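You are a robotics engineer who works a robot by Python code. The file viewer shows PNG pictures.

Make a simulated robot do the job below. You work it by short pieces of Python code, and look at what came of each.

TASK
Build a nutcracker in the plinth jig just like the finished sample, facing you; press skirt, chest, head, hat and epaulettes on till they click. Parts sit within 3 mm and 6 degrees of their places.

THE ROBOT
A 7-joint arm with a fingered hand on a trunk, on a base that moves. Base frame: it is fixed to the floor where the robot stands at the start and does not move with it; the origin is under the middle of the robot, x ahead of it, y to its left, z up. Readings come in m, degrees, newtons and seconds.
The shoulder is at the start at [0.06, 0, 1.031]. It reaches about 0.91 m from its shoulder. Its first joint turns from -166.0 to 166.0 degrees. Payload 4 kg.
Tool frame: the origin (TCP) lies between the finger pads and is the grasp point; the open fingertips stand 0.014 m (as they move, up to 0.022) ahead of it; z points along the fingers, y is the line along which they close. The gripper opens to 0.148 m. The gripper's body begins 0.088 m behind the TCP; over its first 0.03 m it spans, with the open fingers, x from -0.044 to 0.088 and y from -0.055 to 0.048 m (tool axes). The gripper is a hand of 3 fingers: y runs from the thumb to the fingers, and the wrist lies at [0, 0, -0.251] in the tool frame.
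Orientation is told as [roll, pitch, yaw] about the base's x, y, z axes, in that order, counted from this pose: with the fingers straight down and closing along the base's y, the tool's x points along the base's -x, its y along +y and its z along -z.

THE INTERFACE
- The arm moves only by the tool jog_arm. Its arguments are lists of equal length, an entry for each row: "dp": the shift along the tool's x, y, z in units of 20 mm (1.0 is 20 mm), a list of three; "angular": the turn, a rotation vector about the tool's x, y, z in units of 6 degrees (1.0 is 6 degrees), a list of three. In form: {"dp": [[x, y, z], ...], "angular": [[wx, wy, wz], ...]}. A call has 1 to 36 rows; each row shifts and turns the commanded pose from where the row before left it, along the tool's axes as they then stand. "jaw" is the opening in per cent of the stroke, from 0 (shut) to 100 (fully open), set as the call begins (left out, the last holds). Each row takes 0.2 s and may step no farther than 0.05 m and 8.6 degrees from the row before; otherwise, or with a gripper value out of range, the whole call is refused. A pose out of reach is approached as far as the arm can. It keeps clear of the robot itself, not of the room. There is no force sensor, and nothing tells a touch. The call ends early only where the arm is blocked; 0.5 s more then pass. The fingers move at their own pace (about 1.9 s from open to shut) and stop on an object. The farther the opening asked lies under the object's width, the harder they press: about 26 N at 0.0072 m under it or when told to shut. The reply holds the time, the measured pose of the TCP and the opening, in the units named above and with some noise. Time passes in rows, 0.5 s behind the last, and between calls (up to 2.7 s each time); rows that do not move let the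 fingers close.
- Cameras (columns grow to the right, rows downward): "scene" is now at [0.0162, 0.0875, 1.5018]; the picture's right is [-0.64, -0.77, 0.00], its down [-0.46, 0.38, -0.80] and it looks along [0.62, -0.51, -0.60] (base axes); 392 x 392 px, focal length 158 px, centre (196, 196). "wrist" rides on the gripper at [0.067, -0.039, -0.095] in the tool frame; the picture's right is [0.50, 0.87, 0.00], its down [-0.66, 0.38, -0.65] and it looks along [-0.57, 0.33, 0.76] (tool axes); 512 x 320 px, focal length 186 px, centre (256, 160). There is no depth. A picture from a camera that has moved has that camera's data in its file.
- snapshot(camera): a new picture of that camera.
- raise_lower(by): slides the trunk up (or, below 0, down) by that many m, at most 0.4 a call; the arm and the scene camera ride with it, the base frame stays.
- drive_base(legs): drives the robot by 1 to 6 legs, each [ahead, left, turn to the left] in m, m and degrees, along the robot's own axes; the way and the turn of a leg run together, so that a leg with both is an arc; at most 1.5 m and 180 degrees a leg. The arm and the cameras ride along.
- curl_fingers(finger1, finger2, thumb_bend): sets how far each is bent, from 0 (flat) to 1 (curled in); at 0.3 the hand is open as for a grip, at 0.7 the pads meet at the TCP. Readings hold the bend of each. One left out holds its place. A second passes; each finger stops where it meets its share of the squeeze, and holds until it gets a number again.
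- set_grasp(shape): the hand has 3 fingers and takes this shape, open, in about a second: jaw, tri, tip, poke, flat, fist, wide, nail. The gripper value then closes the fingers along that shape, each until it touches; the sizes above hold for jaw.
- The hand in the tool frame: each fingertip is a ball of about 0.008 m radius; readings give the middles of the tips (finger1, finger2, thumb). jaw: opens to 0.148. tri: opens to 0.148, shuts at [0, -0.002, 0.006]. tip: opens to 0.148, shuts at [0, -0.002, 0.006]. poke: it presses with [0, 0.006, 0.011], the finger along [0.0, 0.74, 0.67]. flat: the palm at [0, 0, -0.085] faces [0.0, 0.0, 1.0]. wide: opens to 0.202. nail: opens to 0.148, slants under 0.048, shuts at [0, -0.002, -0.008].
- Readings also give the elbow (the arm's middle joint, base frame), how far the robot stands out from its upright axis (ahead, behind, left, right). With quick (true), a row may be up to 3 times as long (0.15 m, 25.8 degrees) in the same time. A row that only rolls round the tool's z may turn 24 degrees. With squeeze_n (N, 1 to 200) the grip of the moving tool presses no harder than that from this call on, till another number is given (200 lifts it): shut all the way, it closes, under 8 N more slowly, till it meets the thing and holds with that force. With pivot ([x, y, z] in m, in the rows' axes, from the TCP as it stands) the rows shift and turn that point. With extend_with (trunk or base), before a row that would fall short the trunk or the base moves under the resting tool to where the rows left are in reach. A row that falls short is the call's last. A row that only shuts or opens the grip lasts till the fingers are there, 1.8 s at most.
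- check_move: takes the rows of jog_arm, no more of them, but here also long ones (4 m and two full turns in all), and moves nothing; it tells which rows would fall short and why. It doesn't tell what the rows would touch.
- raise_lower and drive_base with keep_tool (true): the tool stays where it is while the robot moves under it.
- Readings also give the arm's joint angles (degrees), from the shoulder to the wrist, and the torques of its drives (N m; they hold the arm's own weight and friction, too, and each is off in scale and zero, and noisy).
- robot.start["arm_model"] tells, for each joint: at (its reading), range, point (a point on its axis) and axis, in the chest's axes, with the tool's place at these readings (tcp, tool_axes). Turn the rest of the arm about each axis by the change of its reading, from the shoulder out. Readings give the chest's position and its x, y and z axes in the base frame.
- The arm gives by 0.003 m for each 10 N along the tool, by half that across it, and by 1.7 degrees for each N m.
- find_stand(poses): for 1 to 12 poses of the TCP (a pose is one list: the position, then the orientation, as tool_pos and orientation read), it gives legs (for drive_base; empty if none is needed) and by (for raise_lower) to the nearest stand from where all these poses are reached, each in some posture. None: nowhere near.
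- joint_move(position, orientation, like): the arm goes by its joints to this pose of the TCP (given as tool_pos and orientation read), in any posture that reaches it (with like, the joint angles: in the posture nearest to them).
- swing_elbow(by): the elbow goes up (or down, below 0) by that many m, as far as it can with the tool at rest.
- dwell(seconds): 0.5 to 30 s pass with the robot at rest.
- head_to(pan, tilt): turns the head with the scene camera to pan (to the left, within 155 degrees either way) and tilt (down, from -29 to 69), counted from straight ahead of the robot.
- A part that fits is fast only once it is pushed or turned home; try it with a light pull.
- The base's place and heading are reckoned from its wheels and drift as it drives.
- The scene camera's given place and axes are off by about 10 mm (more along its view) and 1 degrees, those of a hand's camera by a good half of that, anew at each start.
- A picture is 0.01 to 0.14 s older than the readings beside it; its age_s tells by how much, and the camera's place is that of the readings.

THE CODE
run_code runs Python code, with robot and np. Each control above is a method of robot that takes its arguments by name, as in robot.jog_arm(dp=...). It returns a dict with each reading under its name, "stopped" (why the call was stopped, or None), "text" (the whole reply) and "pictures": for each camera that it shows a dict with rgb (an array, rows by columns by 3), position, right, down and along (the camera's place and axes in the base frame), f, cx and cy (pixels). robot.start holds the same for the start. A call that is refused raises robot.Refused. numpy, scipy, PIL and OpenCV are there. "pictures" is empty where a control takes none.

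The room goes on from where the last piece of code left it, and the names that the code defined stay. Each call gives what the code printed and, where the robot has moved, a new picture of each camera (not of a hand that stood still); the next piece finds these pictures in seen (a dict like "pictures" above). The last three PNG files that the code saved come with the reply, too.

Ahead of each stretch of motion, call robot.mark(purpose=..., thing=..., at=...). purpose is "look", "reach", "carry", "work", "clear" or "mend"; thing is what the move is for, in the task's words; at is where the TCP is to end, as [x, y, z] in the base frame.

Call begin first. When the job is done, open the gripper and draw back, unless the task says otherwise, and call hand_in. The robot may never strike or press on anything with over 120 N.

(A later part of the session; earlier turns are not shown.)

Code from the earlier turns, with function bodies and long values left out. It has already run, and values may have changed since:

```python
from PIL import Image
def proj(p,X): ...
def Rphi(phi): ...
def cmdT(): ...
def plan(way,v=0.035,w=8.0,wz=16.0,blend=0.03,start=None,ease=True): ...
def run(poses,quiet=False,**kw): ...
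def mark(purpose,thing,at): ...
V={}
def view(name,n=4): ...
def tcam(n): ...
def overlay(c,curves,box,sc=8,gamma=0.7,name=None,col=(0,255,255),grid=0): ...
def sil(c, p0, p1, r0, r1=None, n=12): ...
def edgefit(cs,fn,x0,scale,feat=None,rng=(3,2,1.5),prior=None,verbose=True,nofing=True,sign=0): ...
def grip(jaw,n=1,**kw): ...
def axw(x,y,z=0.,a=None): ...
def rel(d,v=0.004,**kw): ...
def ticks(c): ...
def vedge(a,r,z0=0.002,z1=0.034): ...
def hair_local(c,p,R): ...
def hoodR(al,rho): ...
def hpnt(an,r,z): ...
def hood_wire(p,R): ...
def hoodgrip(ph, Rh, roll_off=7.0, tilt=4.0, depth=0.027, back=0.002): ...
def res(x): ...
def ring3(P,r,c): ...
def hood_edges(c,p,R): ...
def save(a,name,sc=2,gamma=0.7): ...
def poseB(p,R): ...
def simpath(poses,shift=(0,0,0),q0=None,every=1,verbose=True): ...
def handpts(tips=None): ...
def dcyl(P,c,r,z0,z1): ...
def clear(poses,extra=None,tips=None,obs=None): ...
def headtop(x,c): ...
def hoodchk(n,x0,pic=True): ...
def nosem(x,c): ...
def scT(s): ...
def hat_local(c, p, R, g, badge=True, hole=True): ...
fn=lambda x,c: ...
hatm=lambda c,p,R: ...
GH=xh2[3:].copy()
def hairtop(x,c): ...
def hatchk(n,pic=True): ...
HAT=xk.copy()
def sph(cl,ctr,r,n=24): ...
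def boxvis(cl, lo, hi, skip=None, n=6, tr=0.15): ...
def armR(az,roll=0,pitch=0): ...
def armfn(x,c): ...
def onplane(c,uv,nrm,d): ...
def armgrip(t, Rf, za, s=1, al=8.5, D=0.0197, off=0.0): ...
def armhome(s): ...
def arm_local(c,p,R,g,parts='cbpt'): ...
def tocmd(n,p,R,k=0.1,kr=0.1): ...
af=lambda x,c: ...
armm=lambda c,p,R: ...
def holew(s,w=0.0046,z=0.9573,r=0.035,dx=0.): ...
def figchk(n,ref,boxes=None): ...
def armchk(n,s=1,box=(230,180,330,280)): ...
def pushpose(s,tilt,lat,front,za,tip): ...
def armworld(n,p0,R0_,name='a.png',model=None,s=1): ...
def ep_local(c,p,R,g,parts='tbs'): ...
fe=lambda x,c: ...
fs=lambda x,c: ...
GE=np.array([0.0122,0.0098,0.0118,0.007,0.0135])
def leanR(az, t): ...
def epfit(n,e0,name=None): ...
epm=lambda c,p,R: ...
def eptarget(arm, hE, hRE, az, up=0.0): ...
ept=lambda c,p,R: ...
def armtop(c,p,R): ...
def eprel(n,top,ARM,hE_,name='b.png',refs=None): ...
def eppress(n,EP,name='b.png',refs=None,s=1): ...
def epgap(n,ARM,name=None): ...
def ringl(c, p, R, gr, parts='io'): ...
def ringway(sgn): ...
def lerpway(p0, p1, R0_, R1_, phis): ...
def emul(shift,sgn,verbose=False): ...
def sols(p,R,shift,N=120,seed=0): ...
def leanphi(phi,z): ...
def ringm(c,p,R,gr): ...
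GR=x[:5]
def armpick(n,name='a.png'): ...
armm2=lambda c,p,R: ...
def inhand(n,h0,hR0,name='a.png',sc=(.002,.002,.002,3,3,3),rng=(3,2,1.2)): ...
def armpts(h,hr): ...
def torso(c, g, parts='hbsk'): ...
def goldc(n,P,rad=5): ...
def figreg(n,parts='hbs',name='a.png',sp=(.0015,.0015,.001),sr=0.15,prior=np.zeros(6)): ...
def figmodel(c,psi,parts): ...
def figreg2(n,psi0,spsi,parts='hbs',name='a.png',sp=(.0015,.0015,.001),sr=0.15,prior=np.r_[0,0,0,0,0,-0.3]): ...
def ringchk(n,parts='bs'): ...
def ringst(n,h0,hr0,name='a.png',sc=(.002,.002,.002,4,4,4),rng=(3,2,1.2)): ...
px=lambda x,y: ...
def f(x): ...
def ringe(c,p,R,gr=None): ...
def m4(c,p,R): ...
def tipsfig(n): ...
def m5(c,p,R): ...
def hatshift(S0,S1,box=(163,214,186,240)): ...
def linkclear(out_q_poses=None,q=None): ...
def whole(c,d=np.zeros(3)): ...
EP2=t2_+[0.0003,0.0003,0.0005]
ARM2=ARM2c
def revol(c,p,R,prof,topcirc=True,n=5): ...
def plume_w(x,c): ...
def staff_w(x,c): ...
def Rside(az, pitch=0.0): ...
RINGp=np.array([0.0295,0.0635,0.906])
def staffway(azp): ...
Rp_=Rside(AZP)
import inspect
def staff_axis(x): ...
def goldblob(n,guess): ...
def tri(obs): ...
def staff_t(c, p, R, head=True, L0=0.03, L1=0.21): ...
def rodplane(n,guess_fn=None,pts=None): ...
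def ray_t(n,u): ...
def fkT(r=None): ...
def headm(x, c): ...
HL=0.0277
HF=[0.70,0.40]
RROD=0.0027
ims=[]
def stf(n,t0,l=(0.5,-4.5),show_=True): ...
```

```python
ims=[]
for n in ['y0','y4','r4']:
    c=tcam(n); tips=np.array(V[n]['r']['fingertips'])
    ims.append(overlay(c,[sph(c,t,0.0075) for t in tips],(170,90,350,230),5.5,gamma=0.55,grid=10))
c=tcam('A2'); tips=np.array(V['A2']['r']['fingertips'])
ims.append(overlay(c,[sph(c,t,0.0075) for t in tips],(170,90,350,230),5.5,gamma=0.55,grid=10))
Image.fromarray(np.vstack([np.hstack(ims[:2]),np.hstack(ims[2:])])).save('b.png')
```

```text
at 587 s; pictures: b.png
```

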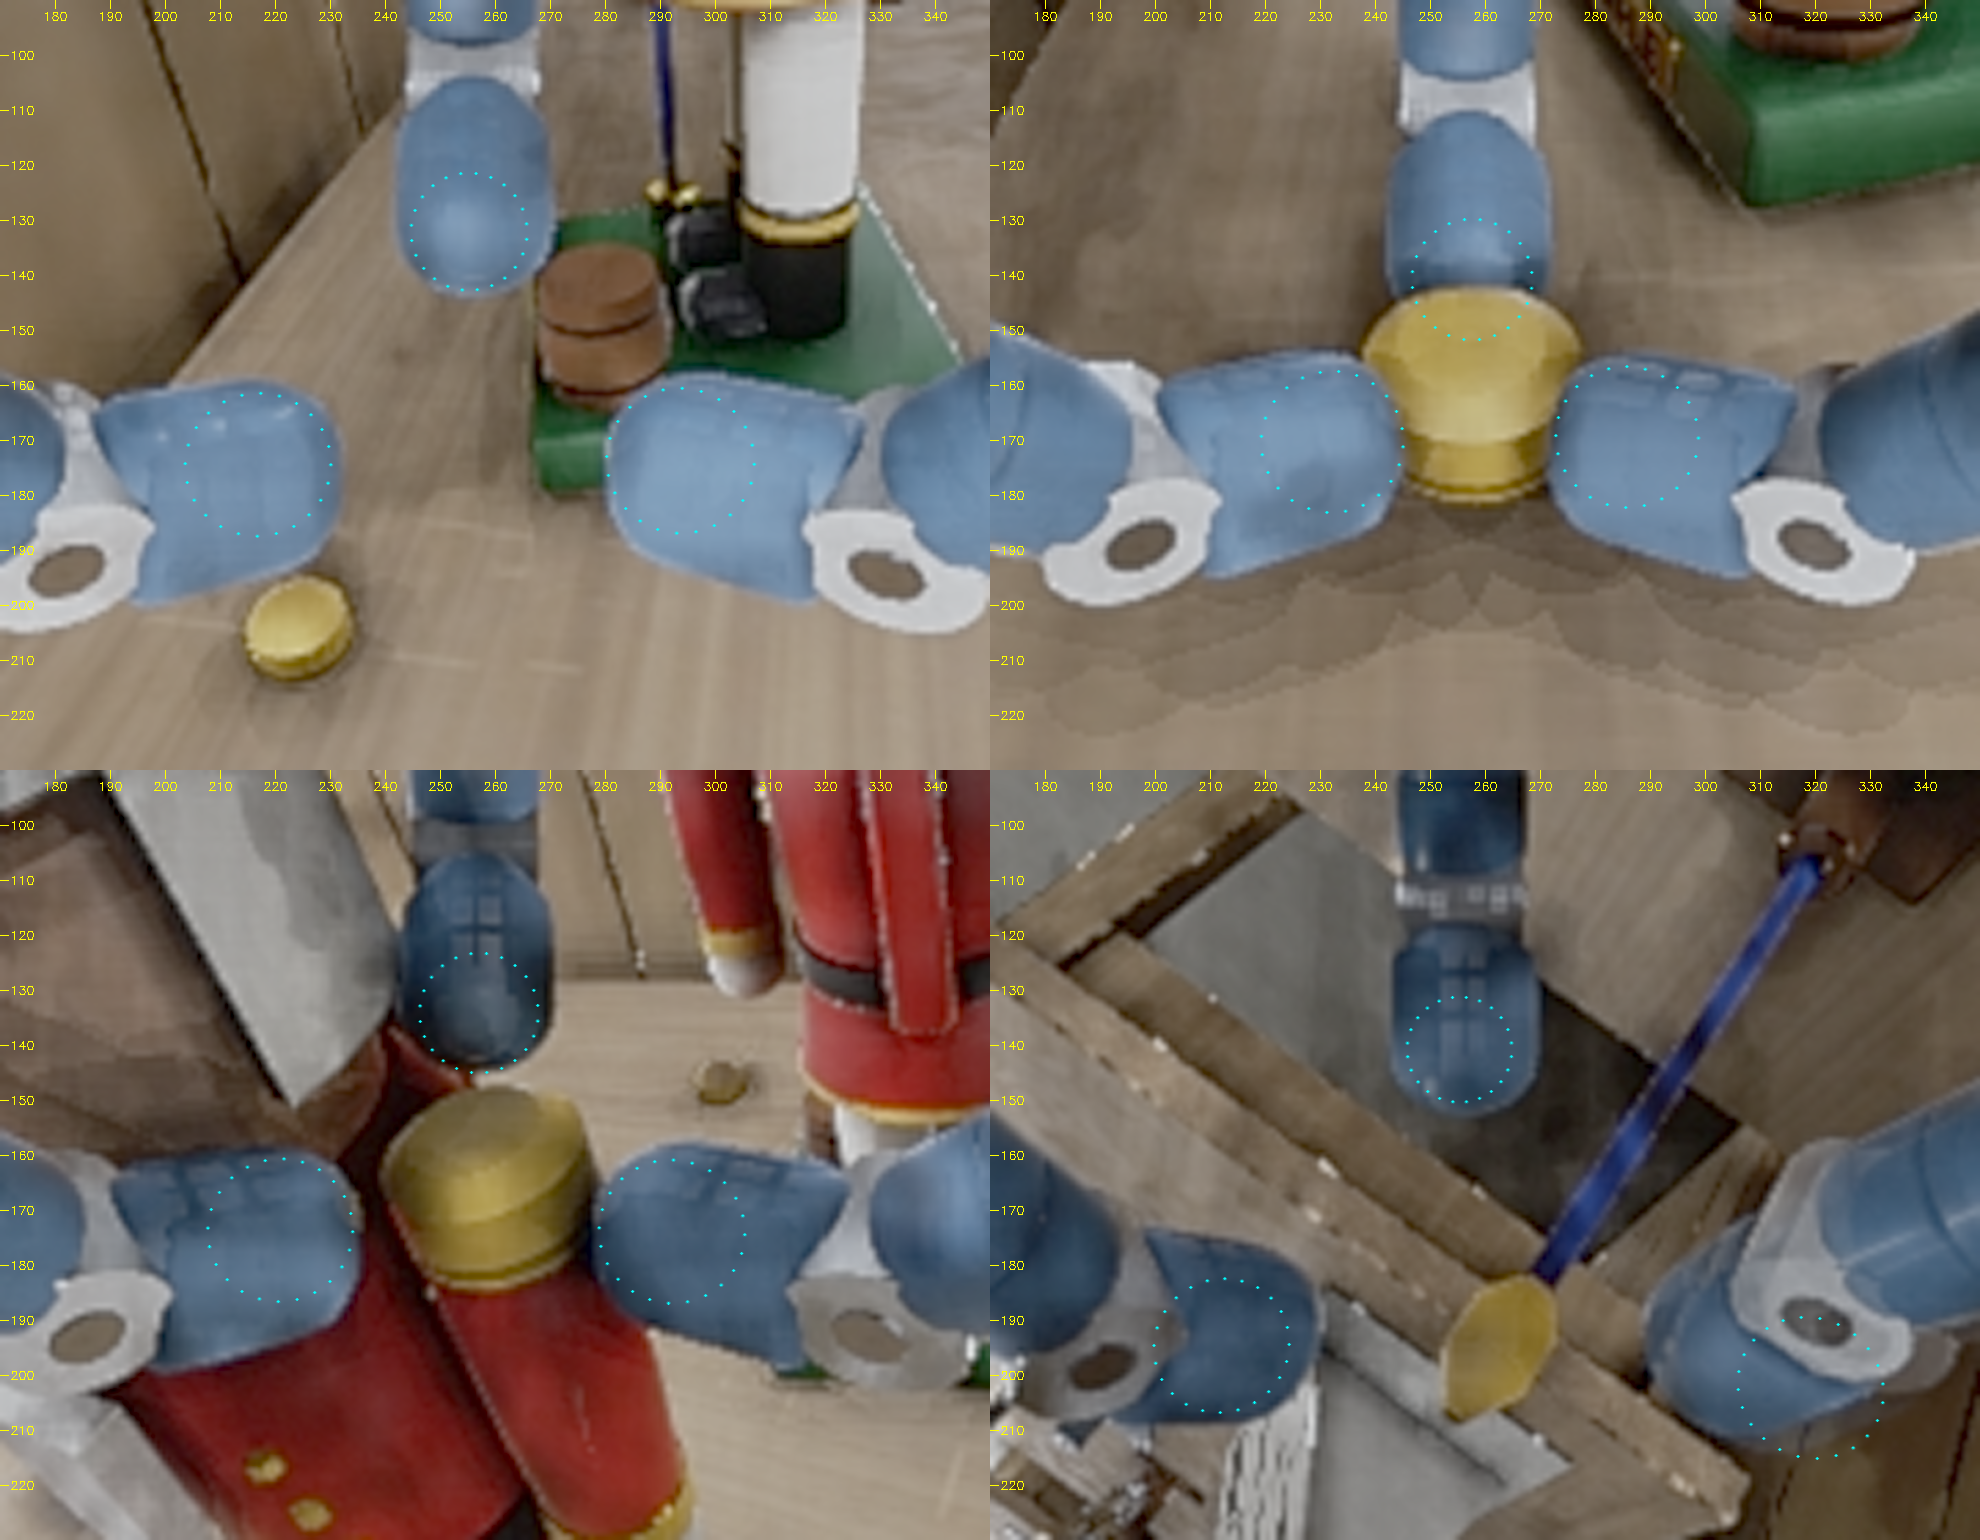

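```python
c=tcam('A6'); cur=[]
for roll in (0,5,10):
    for lz in (4,):
        a=np.array([np.cos(np.radians(roll)),-np.sin(np.radians(roll)),-np.tan(np.radians(lz))]); a/=np.linalg.norm(a)
        p0=np.array([0,-0.0024,0.0055]); cur.append(np.array([p0-a*t for t in np.linspace(0,0.203,30)])); print(roll,lz,proj(c,p0-a*0.203))
overlay(c,cur,(200,20,400,220),4.5,gamma=0.55,grid=20,name='b.png')
# holder top in the tool frame
for n,u in (('A4',(323,91)),('A6',(322.5,92)),('A8',(319,100))):
    P,d=ray_t(n,u); print(n,[np.round((P+d*(xx_*1e-3-P[0])/d[0])*1e3,1) for xx_ in (-124,-128)])
```

```text
0 4 [331.9661  75.1829]
5 4 [318.9759  72.5712]
10 4 [306.2349  70.5035]
A4 [array([-124. ,   -8.8,    3.5]), array([-128. ,   -8.2,    5.5])]
A6 [array([-124. ,   -8.6,    4.6]), array([-128. ,   -7.9,    6.7])]
A8 [array([-124. ,   -7.3,   14.2]), array([-128. ,   -6.7,   16.5])]
at 587 s; pictures: b.png
```

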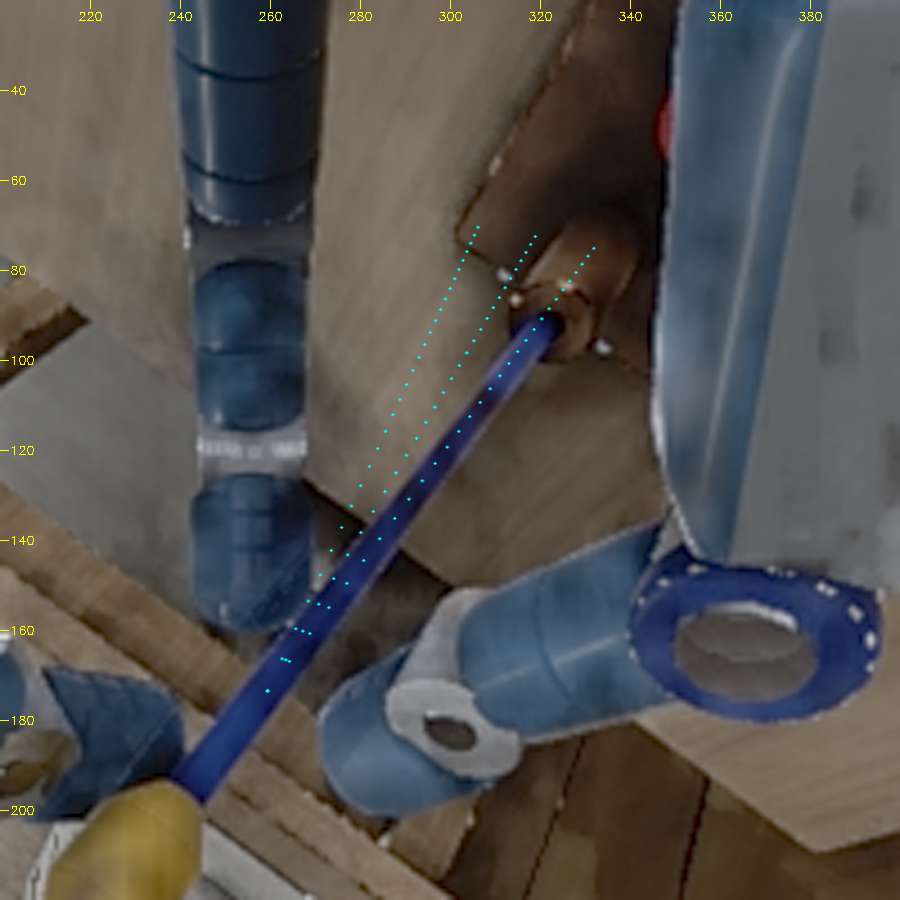

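```python
p,R=cmdT()
tg=p+Rp_@np.array([0.0366,-0.0012,-0.0007])
mark('mend','staff',tg)
ps=[(p,R),(p,R)]+plan([(tg,R)],v=0.009)
r=run(ps,jaw=32); print(r['fingertips'])
HL=0.02715
def stf(n,t0,l=(1,-4),show_=True,new=True,box=(200,50,360,220)):
    if new: view(n,n=8)
    c=tcam(n)
    xx=edgefit([c],headm,np.r_[np.array(t0)*1e-3,l,0.00743,0.0071],[.003,.003,.005,1.5,1,.0001,.0001],rng=(3,2,1.5),verbose=False,nofing=False)
    print(n,np.round(xx[:3]*1e3,1),np.round(xx[3:5],1),np.round(xx[5:]*1e3,2),'belly',np.round((xx[:3]-0.0148*np.r_[1,np.tan(np.radians(xx[3:5]))])*1e3,1))
    tips=np.array(V[n]['r']['fingertips'])
    if show_: overlay(c,headm(xx,c)+[sph(c,t,0.0075) for t in tips],box,6,gamma=0.55,grid=10,name='b.png')
    return xx
xx=stf('A9',(15,-3,4.5))
print('moved (tool)',Rp_.T@(fkT()[0]-fkT(V['A8']['r'])[0])*1e3)
```

```text
t 589.4 T [ 0.2229 -0.4303  0.9503] rpy [-112.5   90.     0. ] phi 30.0 err mm [-1.1 -0.7 -4.1] deg [ 0.38 -0.11  0.41] w 0.047 stop None
  q [-9.5, 58.9, -20.1, 121.0, -113.8, 73.7, -84.7] tau [-0.15, -20.08, -2.21, -1.74, 0.18, 1.73, -0.02] bend [0.57, 0.57, 0.57]
[[0.0273, 0.0159, 0.0055], [-0.0282, 0.0162, 0.0065], [0.0002, -0.0324, 0.0063]]
A9 mount [ 0.0688 -0.041  -0.0958] [-37.07 -21.22  57.31] | vs cmd [ 0.0654 -0.0388 -0.0955] [-36.83 -21.77  57.36]
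A9 [13.5 -2.1  9.7] [ 1.2 -3.3] [7.35 7.02] belly [-1.3 -2.4 10.5]
moved (tool) [36.1429 -1.6597 -1.5977]
at 589 s; pictures: scene, wrist, b.png
```

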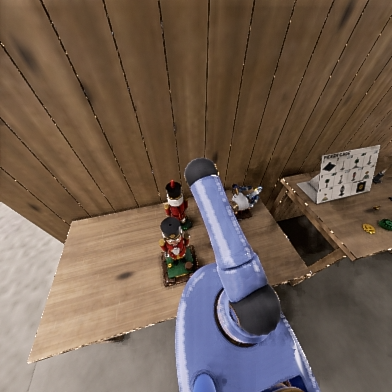

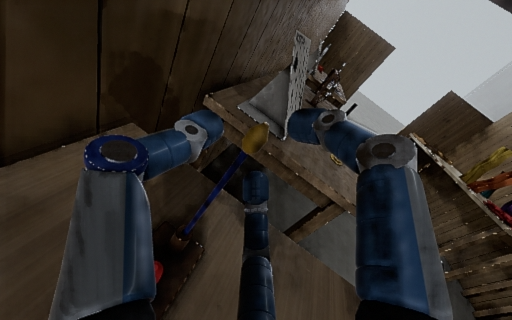

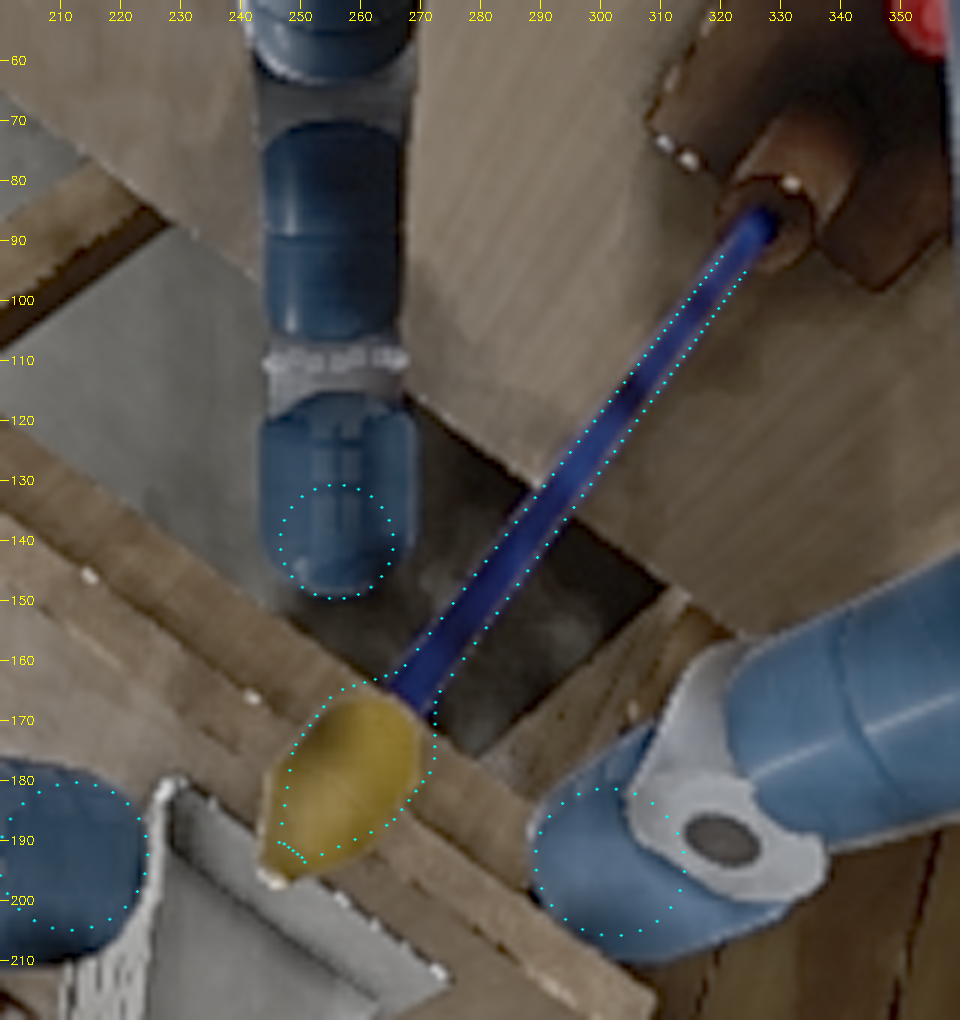

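```python
P,d=ray_t('A9',(245.5,196.5)); print([np.round((P+d*(z*1e-3-P[2])/d[2])*1e3,1) for z in (2,5,8,11)])
for z in (4,8,12):
    t0=(P+d*(z*1e-3-P[2])/d[2])*1e3
    xx=stf('A9',t0,new=False,box=(225,140,305,215))
P,d=ray_t('A9',(327.5,87)); print([np.round((P+d*(xx_*1e-3-P[0])/d[0])*1e3,1) for xx_ in (-160,-164)])
xx=stf('A9',xx[:3]*1e3,new=False)
```

```text
[array([21.2, -4.6,  2. ]), array([19.7, -3.6,  5. ]), array([18.3, -2.6,  8. ]), array([16.9, -1.5, 11. ])]
A9 [17.5 -2.3  8.8] [ 1.2 -3.1] [7.27 7.06] belly [ 2.7 -2.6  9.6]
A9 [17.2 -2.1  9.4] [ 1.3 -2.8] [7.28 7.06] belly [ 2.4 -2.5 10.1]
A9 [17.  -1.9  9.9] [ 1.4 -2.7] [7.3  7.07] belly [ 2.2 -2.3 10.6]
[array([-160. ,   -7. ,   15.9]), array([-164. ,   -6.5,   17.9])]
A9 [16.8 -1.9 10.1] [ 1.3 -2.8] [7.31 7.06] belly [ 2.  -2.2 10.8]
at 589 s; pictures: b.png
```

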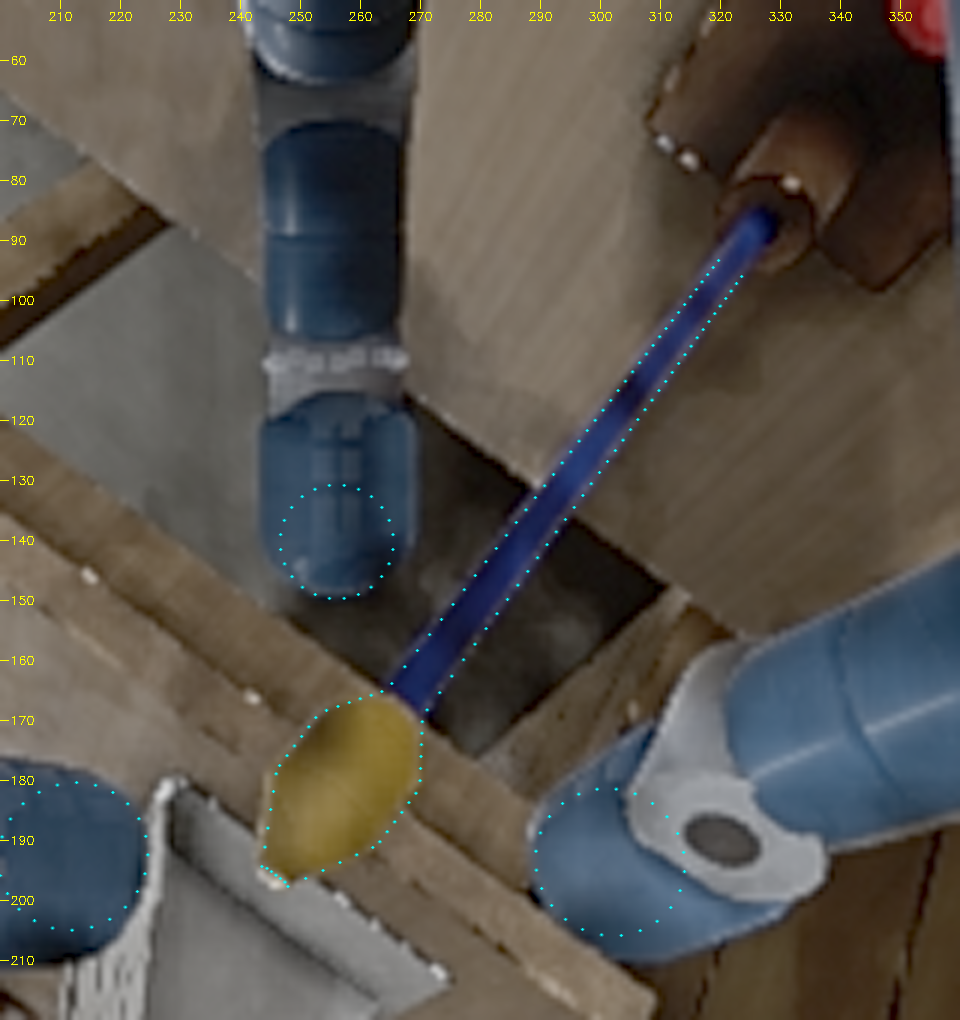

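```python
r=rel(Rp_@np.array([0.0015,0.0003,0.0052]),v=0.004,jaw=22)
print('moved (tool)',Rp_.T@(fkT()[0]-fkT(V['A9']['r'])[0])*1e3)
xx=stf('A10',(15.3,-2,5),l=(1.4,-2.3))
xx=stf('A10',xx[:3]*1e3,l=(1.4,-2.3),new=False)
```

```text
t 590.5 T [ 0.227  -0.436   0.9512] rpy [ 143.1   89.8 -104.6] phi -74.6 err mm [ 1.3 -1.4 -4.7] deg [ 0.19 -0.06  0.21] w 0.0327 stop None
  q [-8.9, 59.0, -20.6, 120.4, -114.4, 73.2, -84.9] tau [-0.25, -20.88, -2.17, -1.65, 0.02, 1.62, 0.01] bend [0.64, 0.64, 0.61]
moved (tool) [1.0579 0.8308 6.85  ]
A10 mount [ 0.0687 -0.0406 -0.0946] [-36.89 -21.49  57.32] | vs cmd [ 0.0644 -0.0408 -0.0928] [-36.77 -21.77  57.35]
A10 [17.  -2.   2.3] [ 1.9 -1.5] [7.46 6.98] belly [ 2.2 -2.5  2.7]
A10 [17.3 -2.2  1.9] [ 1.9 -1.7] [7.46 6.98] belly [ 2.5 -2.7  2.3]
at 590 s; pictures: scene, wrist, b.png
```

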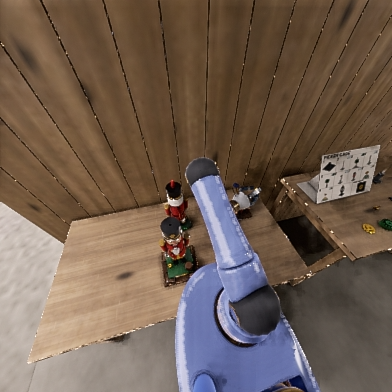

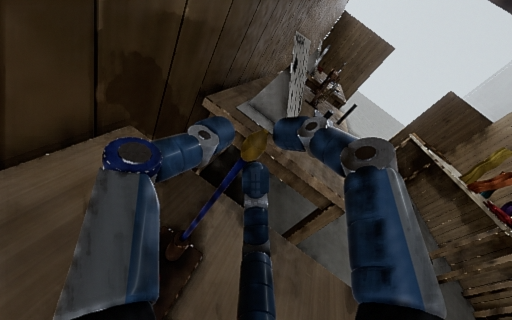

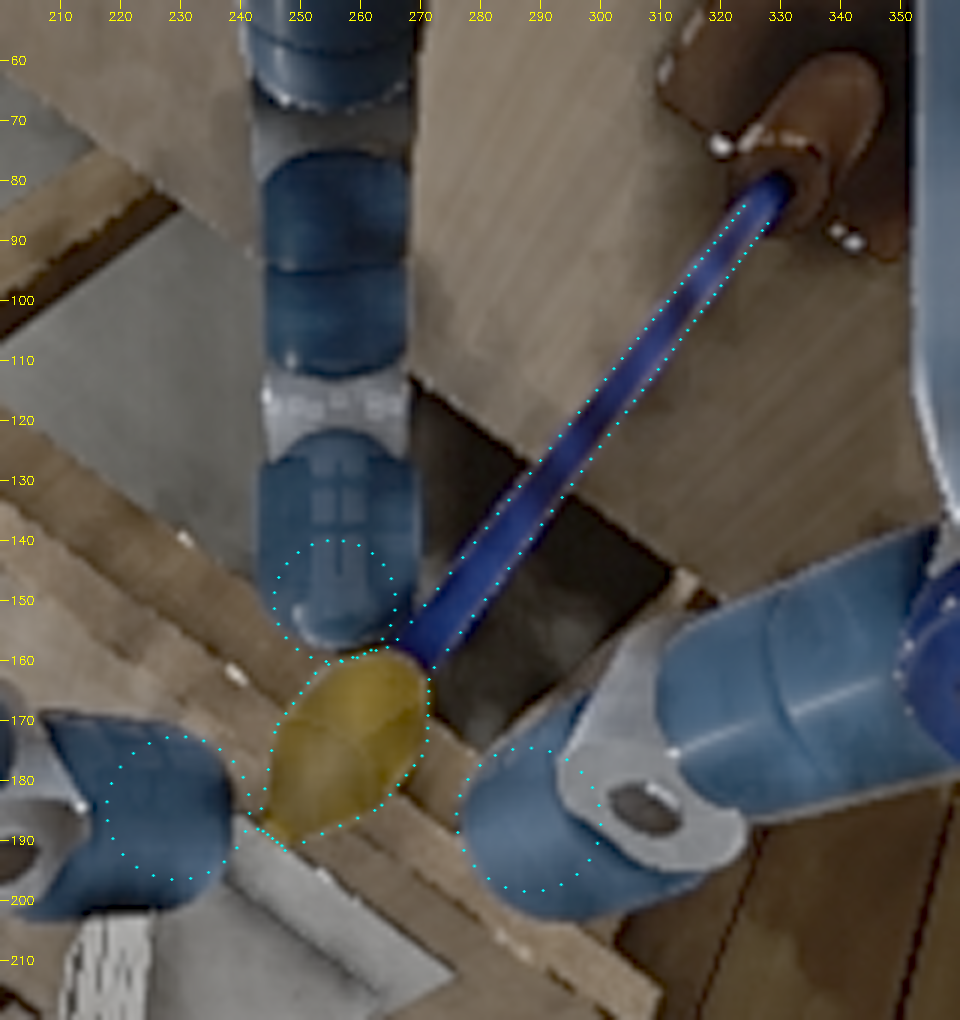

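```python
r=grip(8,n=5,squeeze_n=5)
xx=stf('A11',(15.7,-2,4.5),l=(1.4,-2.3))
```

```text
t 592.6 T [ 0.227  -0.4355  0.9511] rpy [ 140.5   89.9 -107.1] phi -77.1 err mm [ 1.4 -0.9 -4.8] deg [ 0.28 -0.08  0.31] w 0.0115 stop None
  q [-9.0, 59.0, -20.5, 120.5, -114.4, 73.2, -84.9] tau [0.0, -20.88, -2.36, -1.78, 0.09, 1.77, -0.02] bend [0.7, 0.7, 0.67]
  tips [[0.0082, 0.0052, 0.0045], [-0.0068, 0.0039, 0.0045], [0.0001, -0.0123, 0.0037]]
A11 mount [ 0.0687 -0.0407 -0.0948] [-36.92 -21.4   57.31] | vs cmd [ 0.0644 -0.0409 -0.0933] [-36.74 -21.81  57.35]
A11 [13.5  1.3 10.9] [ 1.9 -2.8] [7.4  7.08] belly [-1.3  0.8 11.6]
at 593 s; pictures: scene, wrist, b.png
```

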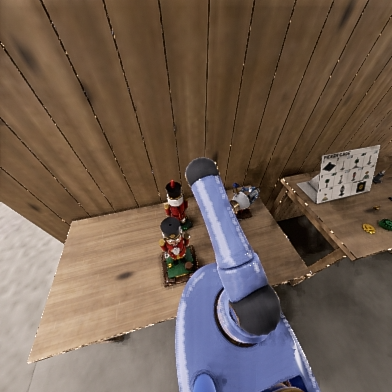

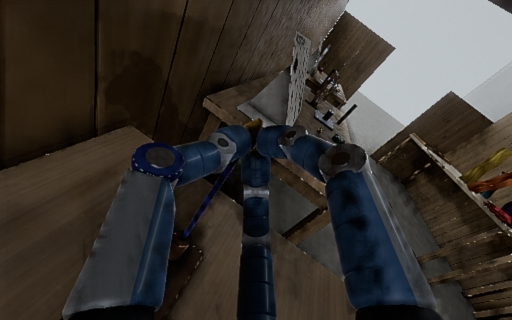

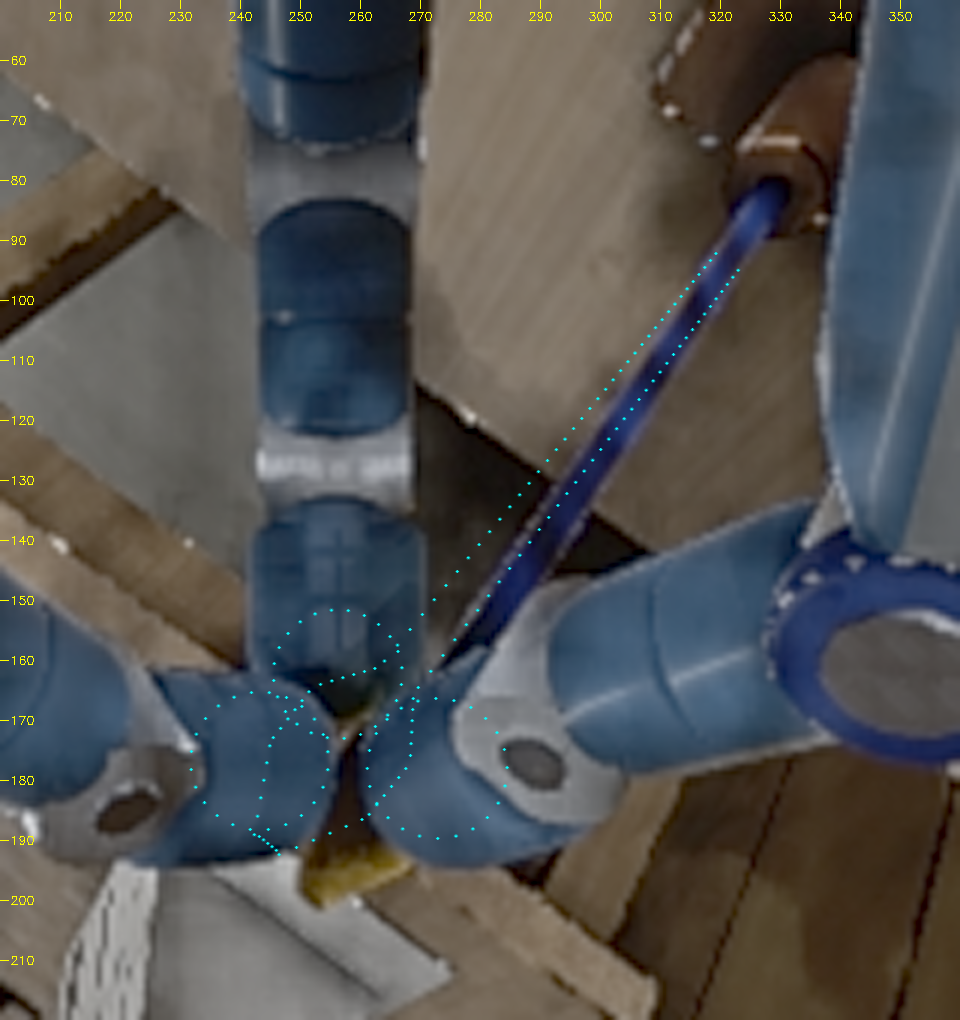

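```python
ks=list(V.keys()); i0=ks.index('r4')
for n in ks[ks.index('q9')-22:ks.index('q9')]+ks[i0:ks.index('y0')]:
    r_=V[n].get('r',{})
    print(n,r_.get('time_s'),r_.get('shape'),r_.get('grip_width'),r_.get('bend'),(np.array(r_['fingertips'])*1e3).round(0).astype(int).tolist())
P,d=ray_t('A11',(252.5,199)); print([np.round((P+d*(z*1e-3-P[2])/d[2])*1e3,1) for z in (8,11,14,17)])
```

```text
o10 373.4 fingers 0.0349 [0.51, 0.51, 0.68] [[38, 21, 6], [-37, 21, 6], [0, -11, 7]]
o11 376.0 fingers 0.0355 [0.51, 0.51, 0.68] [[39, 22, 6], [-37, 21, 6], [0, -11, 7]]
p0 383.1 fingers 0.0355 [0.51, 0.51, 0.68] [[39, 22, 6], [-37, 21, 6], [0, -11, 7]]
p1 384.3 fingers 0.0242 [0.55, 0.55, 0.98] [[31, 17, 6], [-32, 18, 6], [0, 20, -18]]
p2 385.8 fingers 0.0382 [0.55, 0.55, 0.98] [[31, 17, 6], [-32, 18, 6], [0, 28, -36]]
p3 388.0 fingers 0.0406 [0.59, 0.6, 0.99] [[23, 13, 11], [-20, 12, 9], [0, 28, -37]]
p4 390.3 fingers 0.0407 [0.58, 0.56, 1.0] [[24, 15, 11], [-27, 16, 9], [0, 28, -37]]
p5 391.5 fingers 0.0453 [0.51, 0.52, 0.99] [[37, 22, 9], [-36, 19, 6], [0, 28, -37]]
p6 393.8 fingers 0.0371 [0.59, 0.59, 1.0] [[23, 13, 6], [-24, 14, 6], [0, 28, -37]]
p7 396.2 fingers 0.0392 [0.61, 0.62, 1.0] [[19, 11, 9], [-20, 9, 9], [0, 29, -40]]
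p8 398.6 fingers 0.0415 [0.61, 0.61, 1.0] [[18, 10, 12], [-19, 10, 10], [0, 29, -40]]
p9 405.7 fingers 0.0401 [0.62, 0.63, 1.0] [[16, 9, 10], [-17, 9, 9], [0, 29, -40]]
p10 406.9 fingers 0.0361 [0.69, 0.69, 1.0] [[7, 4, 6], [-8, 4, 6], [0, 27, -39]]
q0 410.4 fingers 0.0399 [0.69, 0.7, 1.0] [[7, 4, 6], [-8, 4, 6], [0, 27, -43]]
q1 414.4 fingers 0.0372 [0.59, 0.59, 1.0] [[25, 14, 6], [-25, 15, 6], [0, 28, -38]]
q2 415.9 fingers 0.0371 [0.59, 0.59, 1.0] [[25, 14, 6], [-25, 15, 6], [0, 29, -38]]
q3 418.2 fingers 0.0398 [0.61, 0.62, 1.0] [[19, 11, 9], [-18, 9, 9], [0, 28, -39]]
q4 419.9 fingers 0.0413 [0.6, 0.62, 1.0] [[21, 11, 11], [-18, 10, 10], [0, 28, -39]]
q5 421.1 fingers 0.0412 [0.62, 0.64, 1.0] [[18, 9, 10], [-15, 8, 9], [0, 28, -39]]
q6 422.3 fingers 0.0406 [0.57, 0.59, 1.0] [[26, 15, 7], [-25, 14, 7], [0, 28, -39]]
q7 423.8 fingers 0.0394 [0.56, 0.56, 1.0] [[28, 17, 7], [-28, 17, 5], [0, 28, -39]]
q8 427.8 fingers 0.0361 [0.64, 0.64, 1.0] [[18, 10, 6], [-16, 10, 6], [0, 28, -39]]
r4 458.8 nail 0.0308 [0.67, 0.66, 0.55] [[20, 12, -8], [-20, 10, -9], [0, -24, -8]]
r5 461.4 fingers 0.0122 [0.73, 0.73, 0.56] [[6, 1, -1], [-6, 2, -1], [0, -25, -3]]
r6 463.7 fingers 0.0258 [0.69, 0.7, 0.55] [[8, 4, 5], [-6, 4, 6], [0, -36, 6]]
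r7 465.4 fingers 0.0257 [0.7, 0.7, 0.55] [[8, 4, 5], [-8, 4, 6], [0, -36, 6]]
r8 467.8 fingers 0.0257 [0.7, 0.69, 0.55] [[8, 4, 5], [-8, 4, 6], [0, -36, 6]]
r9 475.1 fingers 0.0257 [0.7, 0.69, 0.55] [[8, 4, 5], [-8, 4, 6], [0, -36, 6]]
s0 478.1 fingers 0.0257 [0.7, 0.69, 0.55] [[8, 4, 5], [-8, 4, 6], [0, -36, 6]]
s1 481.7 fingers 0.0374 [0.6, 0.6, 0.56] [[21, 13, 6], [-22, 14, 6], [0, -34, 6]]
s2 483.0 fingers 0.0384 [0.59, 0.59, 0.56] [[25, 14, 5], [-25, 14, 6], [0, -34, 6]]
s3 484.3 fingers 0.0384 [0.59, 0.59, 0.56] [[25, 14, 6], [-24, 13, 6], [0, -34, 6]]
s4 485.2 fingers 0.0306 [0.59, 0.59, 0.64] [[24, 14, 6], [-25, 14, 6], [0, -24, 9]]
s5 487.1 fingers 0.0182 [0.59, 0.59, 0.7] [[25, 14, 7], [-25, 14, 6], [0, -7, 6]]
s6 492.4 fingers 0.0275 [0.59, 0.59, 0.67] [[24, 14, 7], [-25, 14, 6], [0, -21, 10]]
s7 494.6 fingers 0.0262 [0.59, 0.59, 0.68] [[24, 14, 6], [-26, 14, 5], [0, -19, 10]]
s8 495.4 fingers 0.0259 [0.6, 0.59, 0.68] [[24, 14, 6], [-26, 15, 5], [1, -20, 12]]
s9 496.4 fingers 0.0259 [0.6, 0.59, 0.68] [[24, 14, 6], [-26, 15, 5], [1, -20, 12]]
t0 504.5 fingers 0.0258 [0.6, 0.59, 0.68] [[24, 14, 6], [-27, 13, 5], [1, -20, 12]]
t1 505.9 fingers 0.0258 [0.6, 0.59, 0.68] [[24, 14, 6], [-27, 13, 5], [1, -20, 12]]
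t2 507.0 fingers 0.0258 [0.6, 0.59, 0.68] [[24, 14, 6], [-27, 13, 5], [1, -20, 12]]
t3 508.4 fingers 0.0234 [0.59, 0.6, 0.7] [[25, 15, 6], [-23, 12, 6], [0, -15, 10]]
t4 508.4 fingers 0.0234 [0.59, 0.6, 0.7] [[25, 15, 6], [-23, 12, 6], [0, -15, 10]]
u0 508.4 fingers 0.0234 [0.59, 0.6, 0.7] [[25, 15, 6], [-23, 12, 6], [0, -15, 10]]
u1 508.4 fingers 0.0234 [0.59, 0.6, 0.7] [[25, 15, 6], [-23, 12, 6], [0, -15, 10]]
u2 508.4 fingers 0.0234 [0.59, 0.6, 0.7] [[25, 15, 6], [-23, 12, 6], [0, -15, 10]]
u3 508.4 fingers 0.0234 [0.59, 0.6, 0.7] [[25, 15, 6], [-23, 12, 6], [0, -15, 10]]
u4 508.4 fingers 0.0234 [0.59, 0.6, 0.7] [[25, 15, 6], [-23, 12, 6], [0, -15, 10]]
u5 508.4 fingers 0.0234 [0.59, 0.6, 0.7] [[25, 15, 6], [-23, 12, 6], [0, -15, 10]]
u6 508.4 fingers 0.0234 [0.59, 0.6, 0.7] [[25, 15, 6], [-23, 12, 6], [0, -15, 10]]
v0 517.2 fingers 0.0349 [0.59, 0.61, 0.62] [[25, 15, 6], [-19, 16, 6], [0, -28, 8]]
v1 517.2 fingers 0.0349 [0.59, 0.61, 0.62] [[25, 15, 6], [-19, 16, 6], [0, -28, 8]]
v2 517.2 fingers 0.0349 [0.59, 0.61, 0.62] [[25, 15, 6], [-19, 16, 6], [0, -28, 8]]
v3 517.2 fingers 0.0349 [0.59, 0.61, 0.62] [[25, 15, 6], [-19, 16, 6], [0, -28, 8]]
v4 517.2 fingers 0.0349 [0.59, 0.61, 0.62] [[25, 15, 6], [-19, 16, 6], [0, -28, 8]]
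v5 517.2 fingers 0.0349 [0.59, 0.61, 0.62] [[25, 15, 6], [-19, 16, 6], [0, -28, 8]]
v6 517.2 fingers 0.0349 [0.59, 0.61, 0.62] [[25, 15, 6], [-19, 16, 6], [0, -28, 8]]
v7 521.1 fingers 0.0349 [0.59, 0.61, 0.62] [[26, 14, 5], [-19, 17, 5], [0, -29, 9]]
w0 523.4 fingers 0.0347 [0.59, 0.58, 0.62] [[25, 15, 6], [-26, 15, 7], [0, -29, 9]]
w1 523.4 fingers 0.0347 [0.59, 0.58, 0.62] [[25, 15, 6], [-26, 15, 7], [0, -29, 9]]
w2 523.4 fingers 0.0347 [0.59, 0.58, 0.62] [[25, 15, 6], [-26, 15, 7], [0, -29, 9]]
w3 523.4 fingers 0.0347 [0.59, 0.58, 0.62] [[25, 15, 6], [-26, 15, 7], [0, -29, 9]]
w4 523.4 fingers 0.0347 [0.59, 0.58, 0.62] [[25, 15, 6], [-26, 15, 7], [0, -29, 9]]
w5 523.4 fingers 0.0347 [0.59, 0.58, 0.62] [[25, 15, 6], [-26, 15, 7], [0, -29, 9]]
w6 523.4 fingers 0.0347 [0.59, 0.58, 0.62] [[25, 15, 6], [-26, 15, 7], [0, -29, 9]]
w7 525.9 fingers 0.0236 [0.59, 0.59, 0.66] [[25, 15, 6], [-24, 14, 6], [0, -15, 5]]
x0 527.3 fingers 0.0236 [0.59, 0.59, 0.66] [[25, 15, 6], [-25, 14, 6], [0, -15, 5]]
x1 527.3 fingers 0.0236 [0.59, 0.59, 0.66] [[25, 15, 6], [-25, 14, 6], [0, -15, 5]]
x2 527.3 fingers 0.0236 [0.59, 0.59, 0.66] [[25, 15, 6], [-25, 14, 6], [0, -15, 5]]
x3 528.4 fingers 0.0236 [0.59, 0.59, 0.66] [[25, 15, 6], [-25, 15, 7], [0, -15, 5]]
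x4 528.4 fingers 0.0236 [0.59, 0.59, 0.66] [[25, 15, 6], [-25, 15, 7], [0, -15, 5]]
x5 529.2 fingers 0.0237 [0.59, 0.59, 0.66] [[24, 14, 6], [-24, 15, 7], [0, -15, 5]]
x6 530.2 fingers 0.0236 [0.59, 0.59, 0.66] [[25, 14, 6], [-25, 13, 6], [0, -15, 5]]
x7 532.4 fingers 0.023 [0.59, 0.58, 0.66] [[24, 14, 6], [-25, 15, 6], [0, -15, 5]]
[array([17.7, -7.3,  8. ]), array([16.3, -6.4, 11. ]), array([14.8, -5.5, 14. ]), array([13.4, -4.6, 17. ])]
at 593 s; pictures: none, as the robot has not moved
```

```python
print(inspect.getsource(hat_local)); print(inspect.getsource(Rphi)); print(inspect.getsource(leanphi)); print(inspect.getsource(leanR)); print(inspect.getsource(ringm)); print(GR)
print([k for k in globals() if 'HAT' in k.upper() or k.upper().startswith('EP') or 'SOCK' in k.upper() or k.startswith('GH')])
c=tcam('A6')
cur=[]
for y in np.arange(-0.07,0.0,0.01): cur.append(np.array([[0.011,y,z] for z in np.arange(-0.10,0.021,0.002)]))
for z in np.arange(-0.10,0.021,0.02): cur.append(np.array([[0.011,y,z] for y in np.arange(-0.07,0.0,0.002)]))
overlay(c,cur,(230,0,512,230),5,gamma=0.5,grid=20,name='b.png')
```

```text
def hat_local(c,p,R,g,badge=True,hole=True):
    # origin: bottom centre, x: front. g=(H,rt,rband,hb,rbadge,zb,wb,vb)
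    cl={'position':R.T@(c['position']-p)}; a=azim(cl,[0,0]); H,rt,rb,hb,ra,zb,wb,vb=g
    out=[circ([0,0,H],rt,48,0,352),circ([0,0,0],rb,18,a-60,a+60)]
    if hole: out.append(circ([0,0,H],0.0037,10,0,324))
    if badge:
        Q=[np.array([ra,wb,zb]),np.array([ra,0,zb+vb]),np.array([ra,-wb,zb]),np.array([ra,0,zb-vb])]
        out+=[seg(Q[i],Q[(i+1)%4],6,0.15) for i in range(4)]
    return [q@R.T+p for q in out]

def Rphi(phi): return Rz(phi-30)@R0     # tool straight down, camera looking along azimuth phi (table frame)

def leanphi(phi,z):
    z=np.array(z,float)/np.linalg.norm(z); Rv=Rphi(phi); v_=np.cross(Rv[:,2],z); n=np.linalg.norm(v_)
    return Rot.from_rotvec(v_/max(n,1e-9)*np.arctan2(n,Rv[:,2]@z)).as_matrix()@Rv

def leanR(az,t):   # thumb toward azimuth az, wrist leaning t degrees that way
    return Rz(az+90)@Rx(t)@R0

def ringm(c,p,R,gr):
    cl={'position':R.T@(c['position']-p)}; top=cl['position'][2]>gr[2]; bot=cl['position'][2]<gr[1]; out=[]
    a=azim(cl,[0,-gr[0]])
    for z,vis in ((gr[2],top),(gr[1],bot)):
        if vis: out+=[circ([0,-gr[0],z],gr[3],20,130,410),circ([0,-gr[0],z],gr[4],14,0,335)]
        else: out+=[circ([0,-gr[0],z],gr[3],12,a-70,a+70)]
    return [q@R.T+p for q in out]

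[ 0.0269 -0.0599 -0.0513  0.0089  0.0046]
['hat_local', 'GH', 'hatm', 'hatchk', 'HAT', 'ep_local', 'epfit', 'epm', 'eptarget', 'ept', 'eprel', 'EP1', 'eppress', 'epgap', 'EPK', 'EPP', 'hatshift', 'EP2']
at 593 s; pictures: b.png
```

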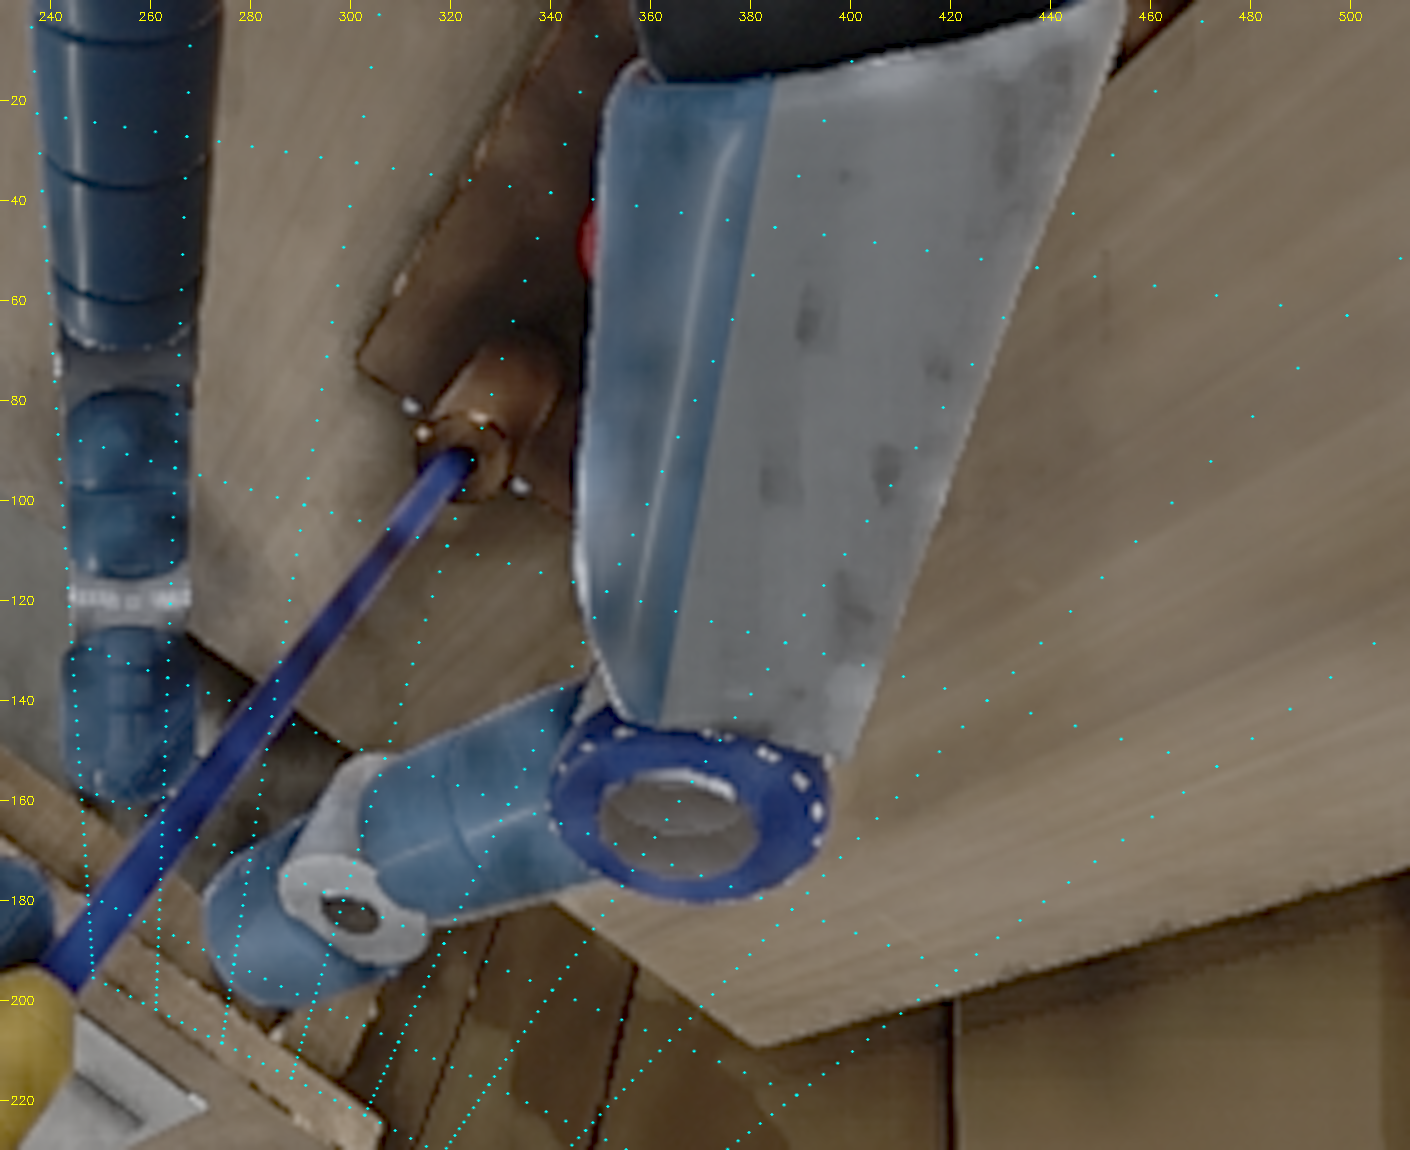

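```python
for nm,u in dict(dist=(300,182),mid=(366,163),midL=(340,160),midR=(396,164),out1=(400,152),out2=(453,5),in1=(362,140),in2=(384,18),palm1=(385,14),palm2=(440,3)).items():
    P,d=ray_t('A6',u); print(nm,[np.round((P+d*(xx_*1e-3-P[0])/d[0])*1e3,1)[1:] for xx_ in (9,11,13)])
print(GH,HAT); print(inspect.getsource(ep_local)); print(EP2); print(ARM2)
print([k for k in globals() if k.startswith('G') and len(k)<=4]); 
try: print(GE)
except Exception as e: print(e)
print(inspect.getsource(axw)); print(axw(-0.028,0.048),RINGp)
c=tcam('A6'); print(c['position'])
```

```text
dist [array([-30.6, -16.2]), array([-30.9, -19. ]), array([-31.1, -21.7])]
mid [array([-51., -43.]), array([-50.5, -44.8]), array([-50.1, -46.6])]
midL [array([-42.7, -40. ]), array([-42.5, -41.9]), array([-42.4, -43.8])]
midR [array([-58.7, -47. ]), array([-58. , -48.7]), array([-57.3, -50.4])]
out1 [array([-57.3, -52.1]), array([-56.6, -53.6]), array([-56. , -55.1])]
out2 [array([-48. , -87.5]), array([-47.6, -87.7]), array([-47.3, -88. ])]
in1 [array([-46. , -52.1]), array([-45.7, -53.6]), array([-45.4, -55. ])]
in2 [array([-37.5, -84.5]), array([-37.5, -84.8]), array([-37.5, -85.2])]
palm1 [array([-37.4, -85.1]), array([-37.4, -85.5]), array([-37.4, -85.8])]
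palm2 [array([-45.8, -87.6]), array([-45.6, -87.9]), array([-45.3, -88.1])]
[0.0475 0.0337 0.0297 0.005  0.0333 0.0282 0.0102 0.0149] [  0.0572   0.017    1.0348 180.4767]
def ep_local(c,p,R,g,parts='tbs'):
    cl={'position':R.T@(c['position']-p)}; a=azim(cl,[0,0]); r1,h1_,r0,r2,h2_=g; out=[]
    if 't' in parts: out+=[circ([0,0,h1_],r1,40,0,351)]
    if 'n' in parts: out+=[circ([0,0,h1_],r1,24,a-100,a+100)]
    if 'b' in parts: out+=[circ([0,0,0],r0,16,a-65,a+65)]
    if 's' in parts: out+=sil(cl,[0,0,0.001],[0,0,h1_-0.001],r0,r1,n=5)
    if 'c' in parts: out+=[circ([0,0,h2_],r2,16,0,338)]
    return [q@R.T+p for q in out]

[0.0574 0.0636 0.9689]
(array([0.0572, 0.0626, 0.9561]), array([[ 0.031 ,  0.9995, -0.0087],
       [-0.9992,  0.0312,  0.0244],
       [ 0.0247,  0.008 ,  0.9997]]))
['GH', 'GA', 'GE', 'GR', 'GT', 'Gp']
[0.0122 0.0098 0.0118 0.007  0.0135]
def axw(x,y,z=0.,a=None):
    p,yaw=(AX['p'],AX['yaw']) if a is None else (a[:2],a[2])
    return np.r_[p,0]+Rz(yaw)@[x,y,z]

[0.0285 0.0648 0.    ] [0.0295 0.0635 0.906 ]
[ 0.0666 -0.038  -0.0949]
at 593 s; pictures: none, as the robot has not moved
```

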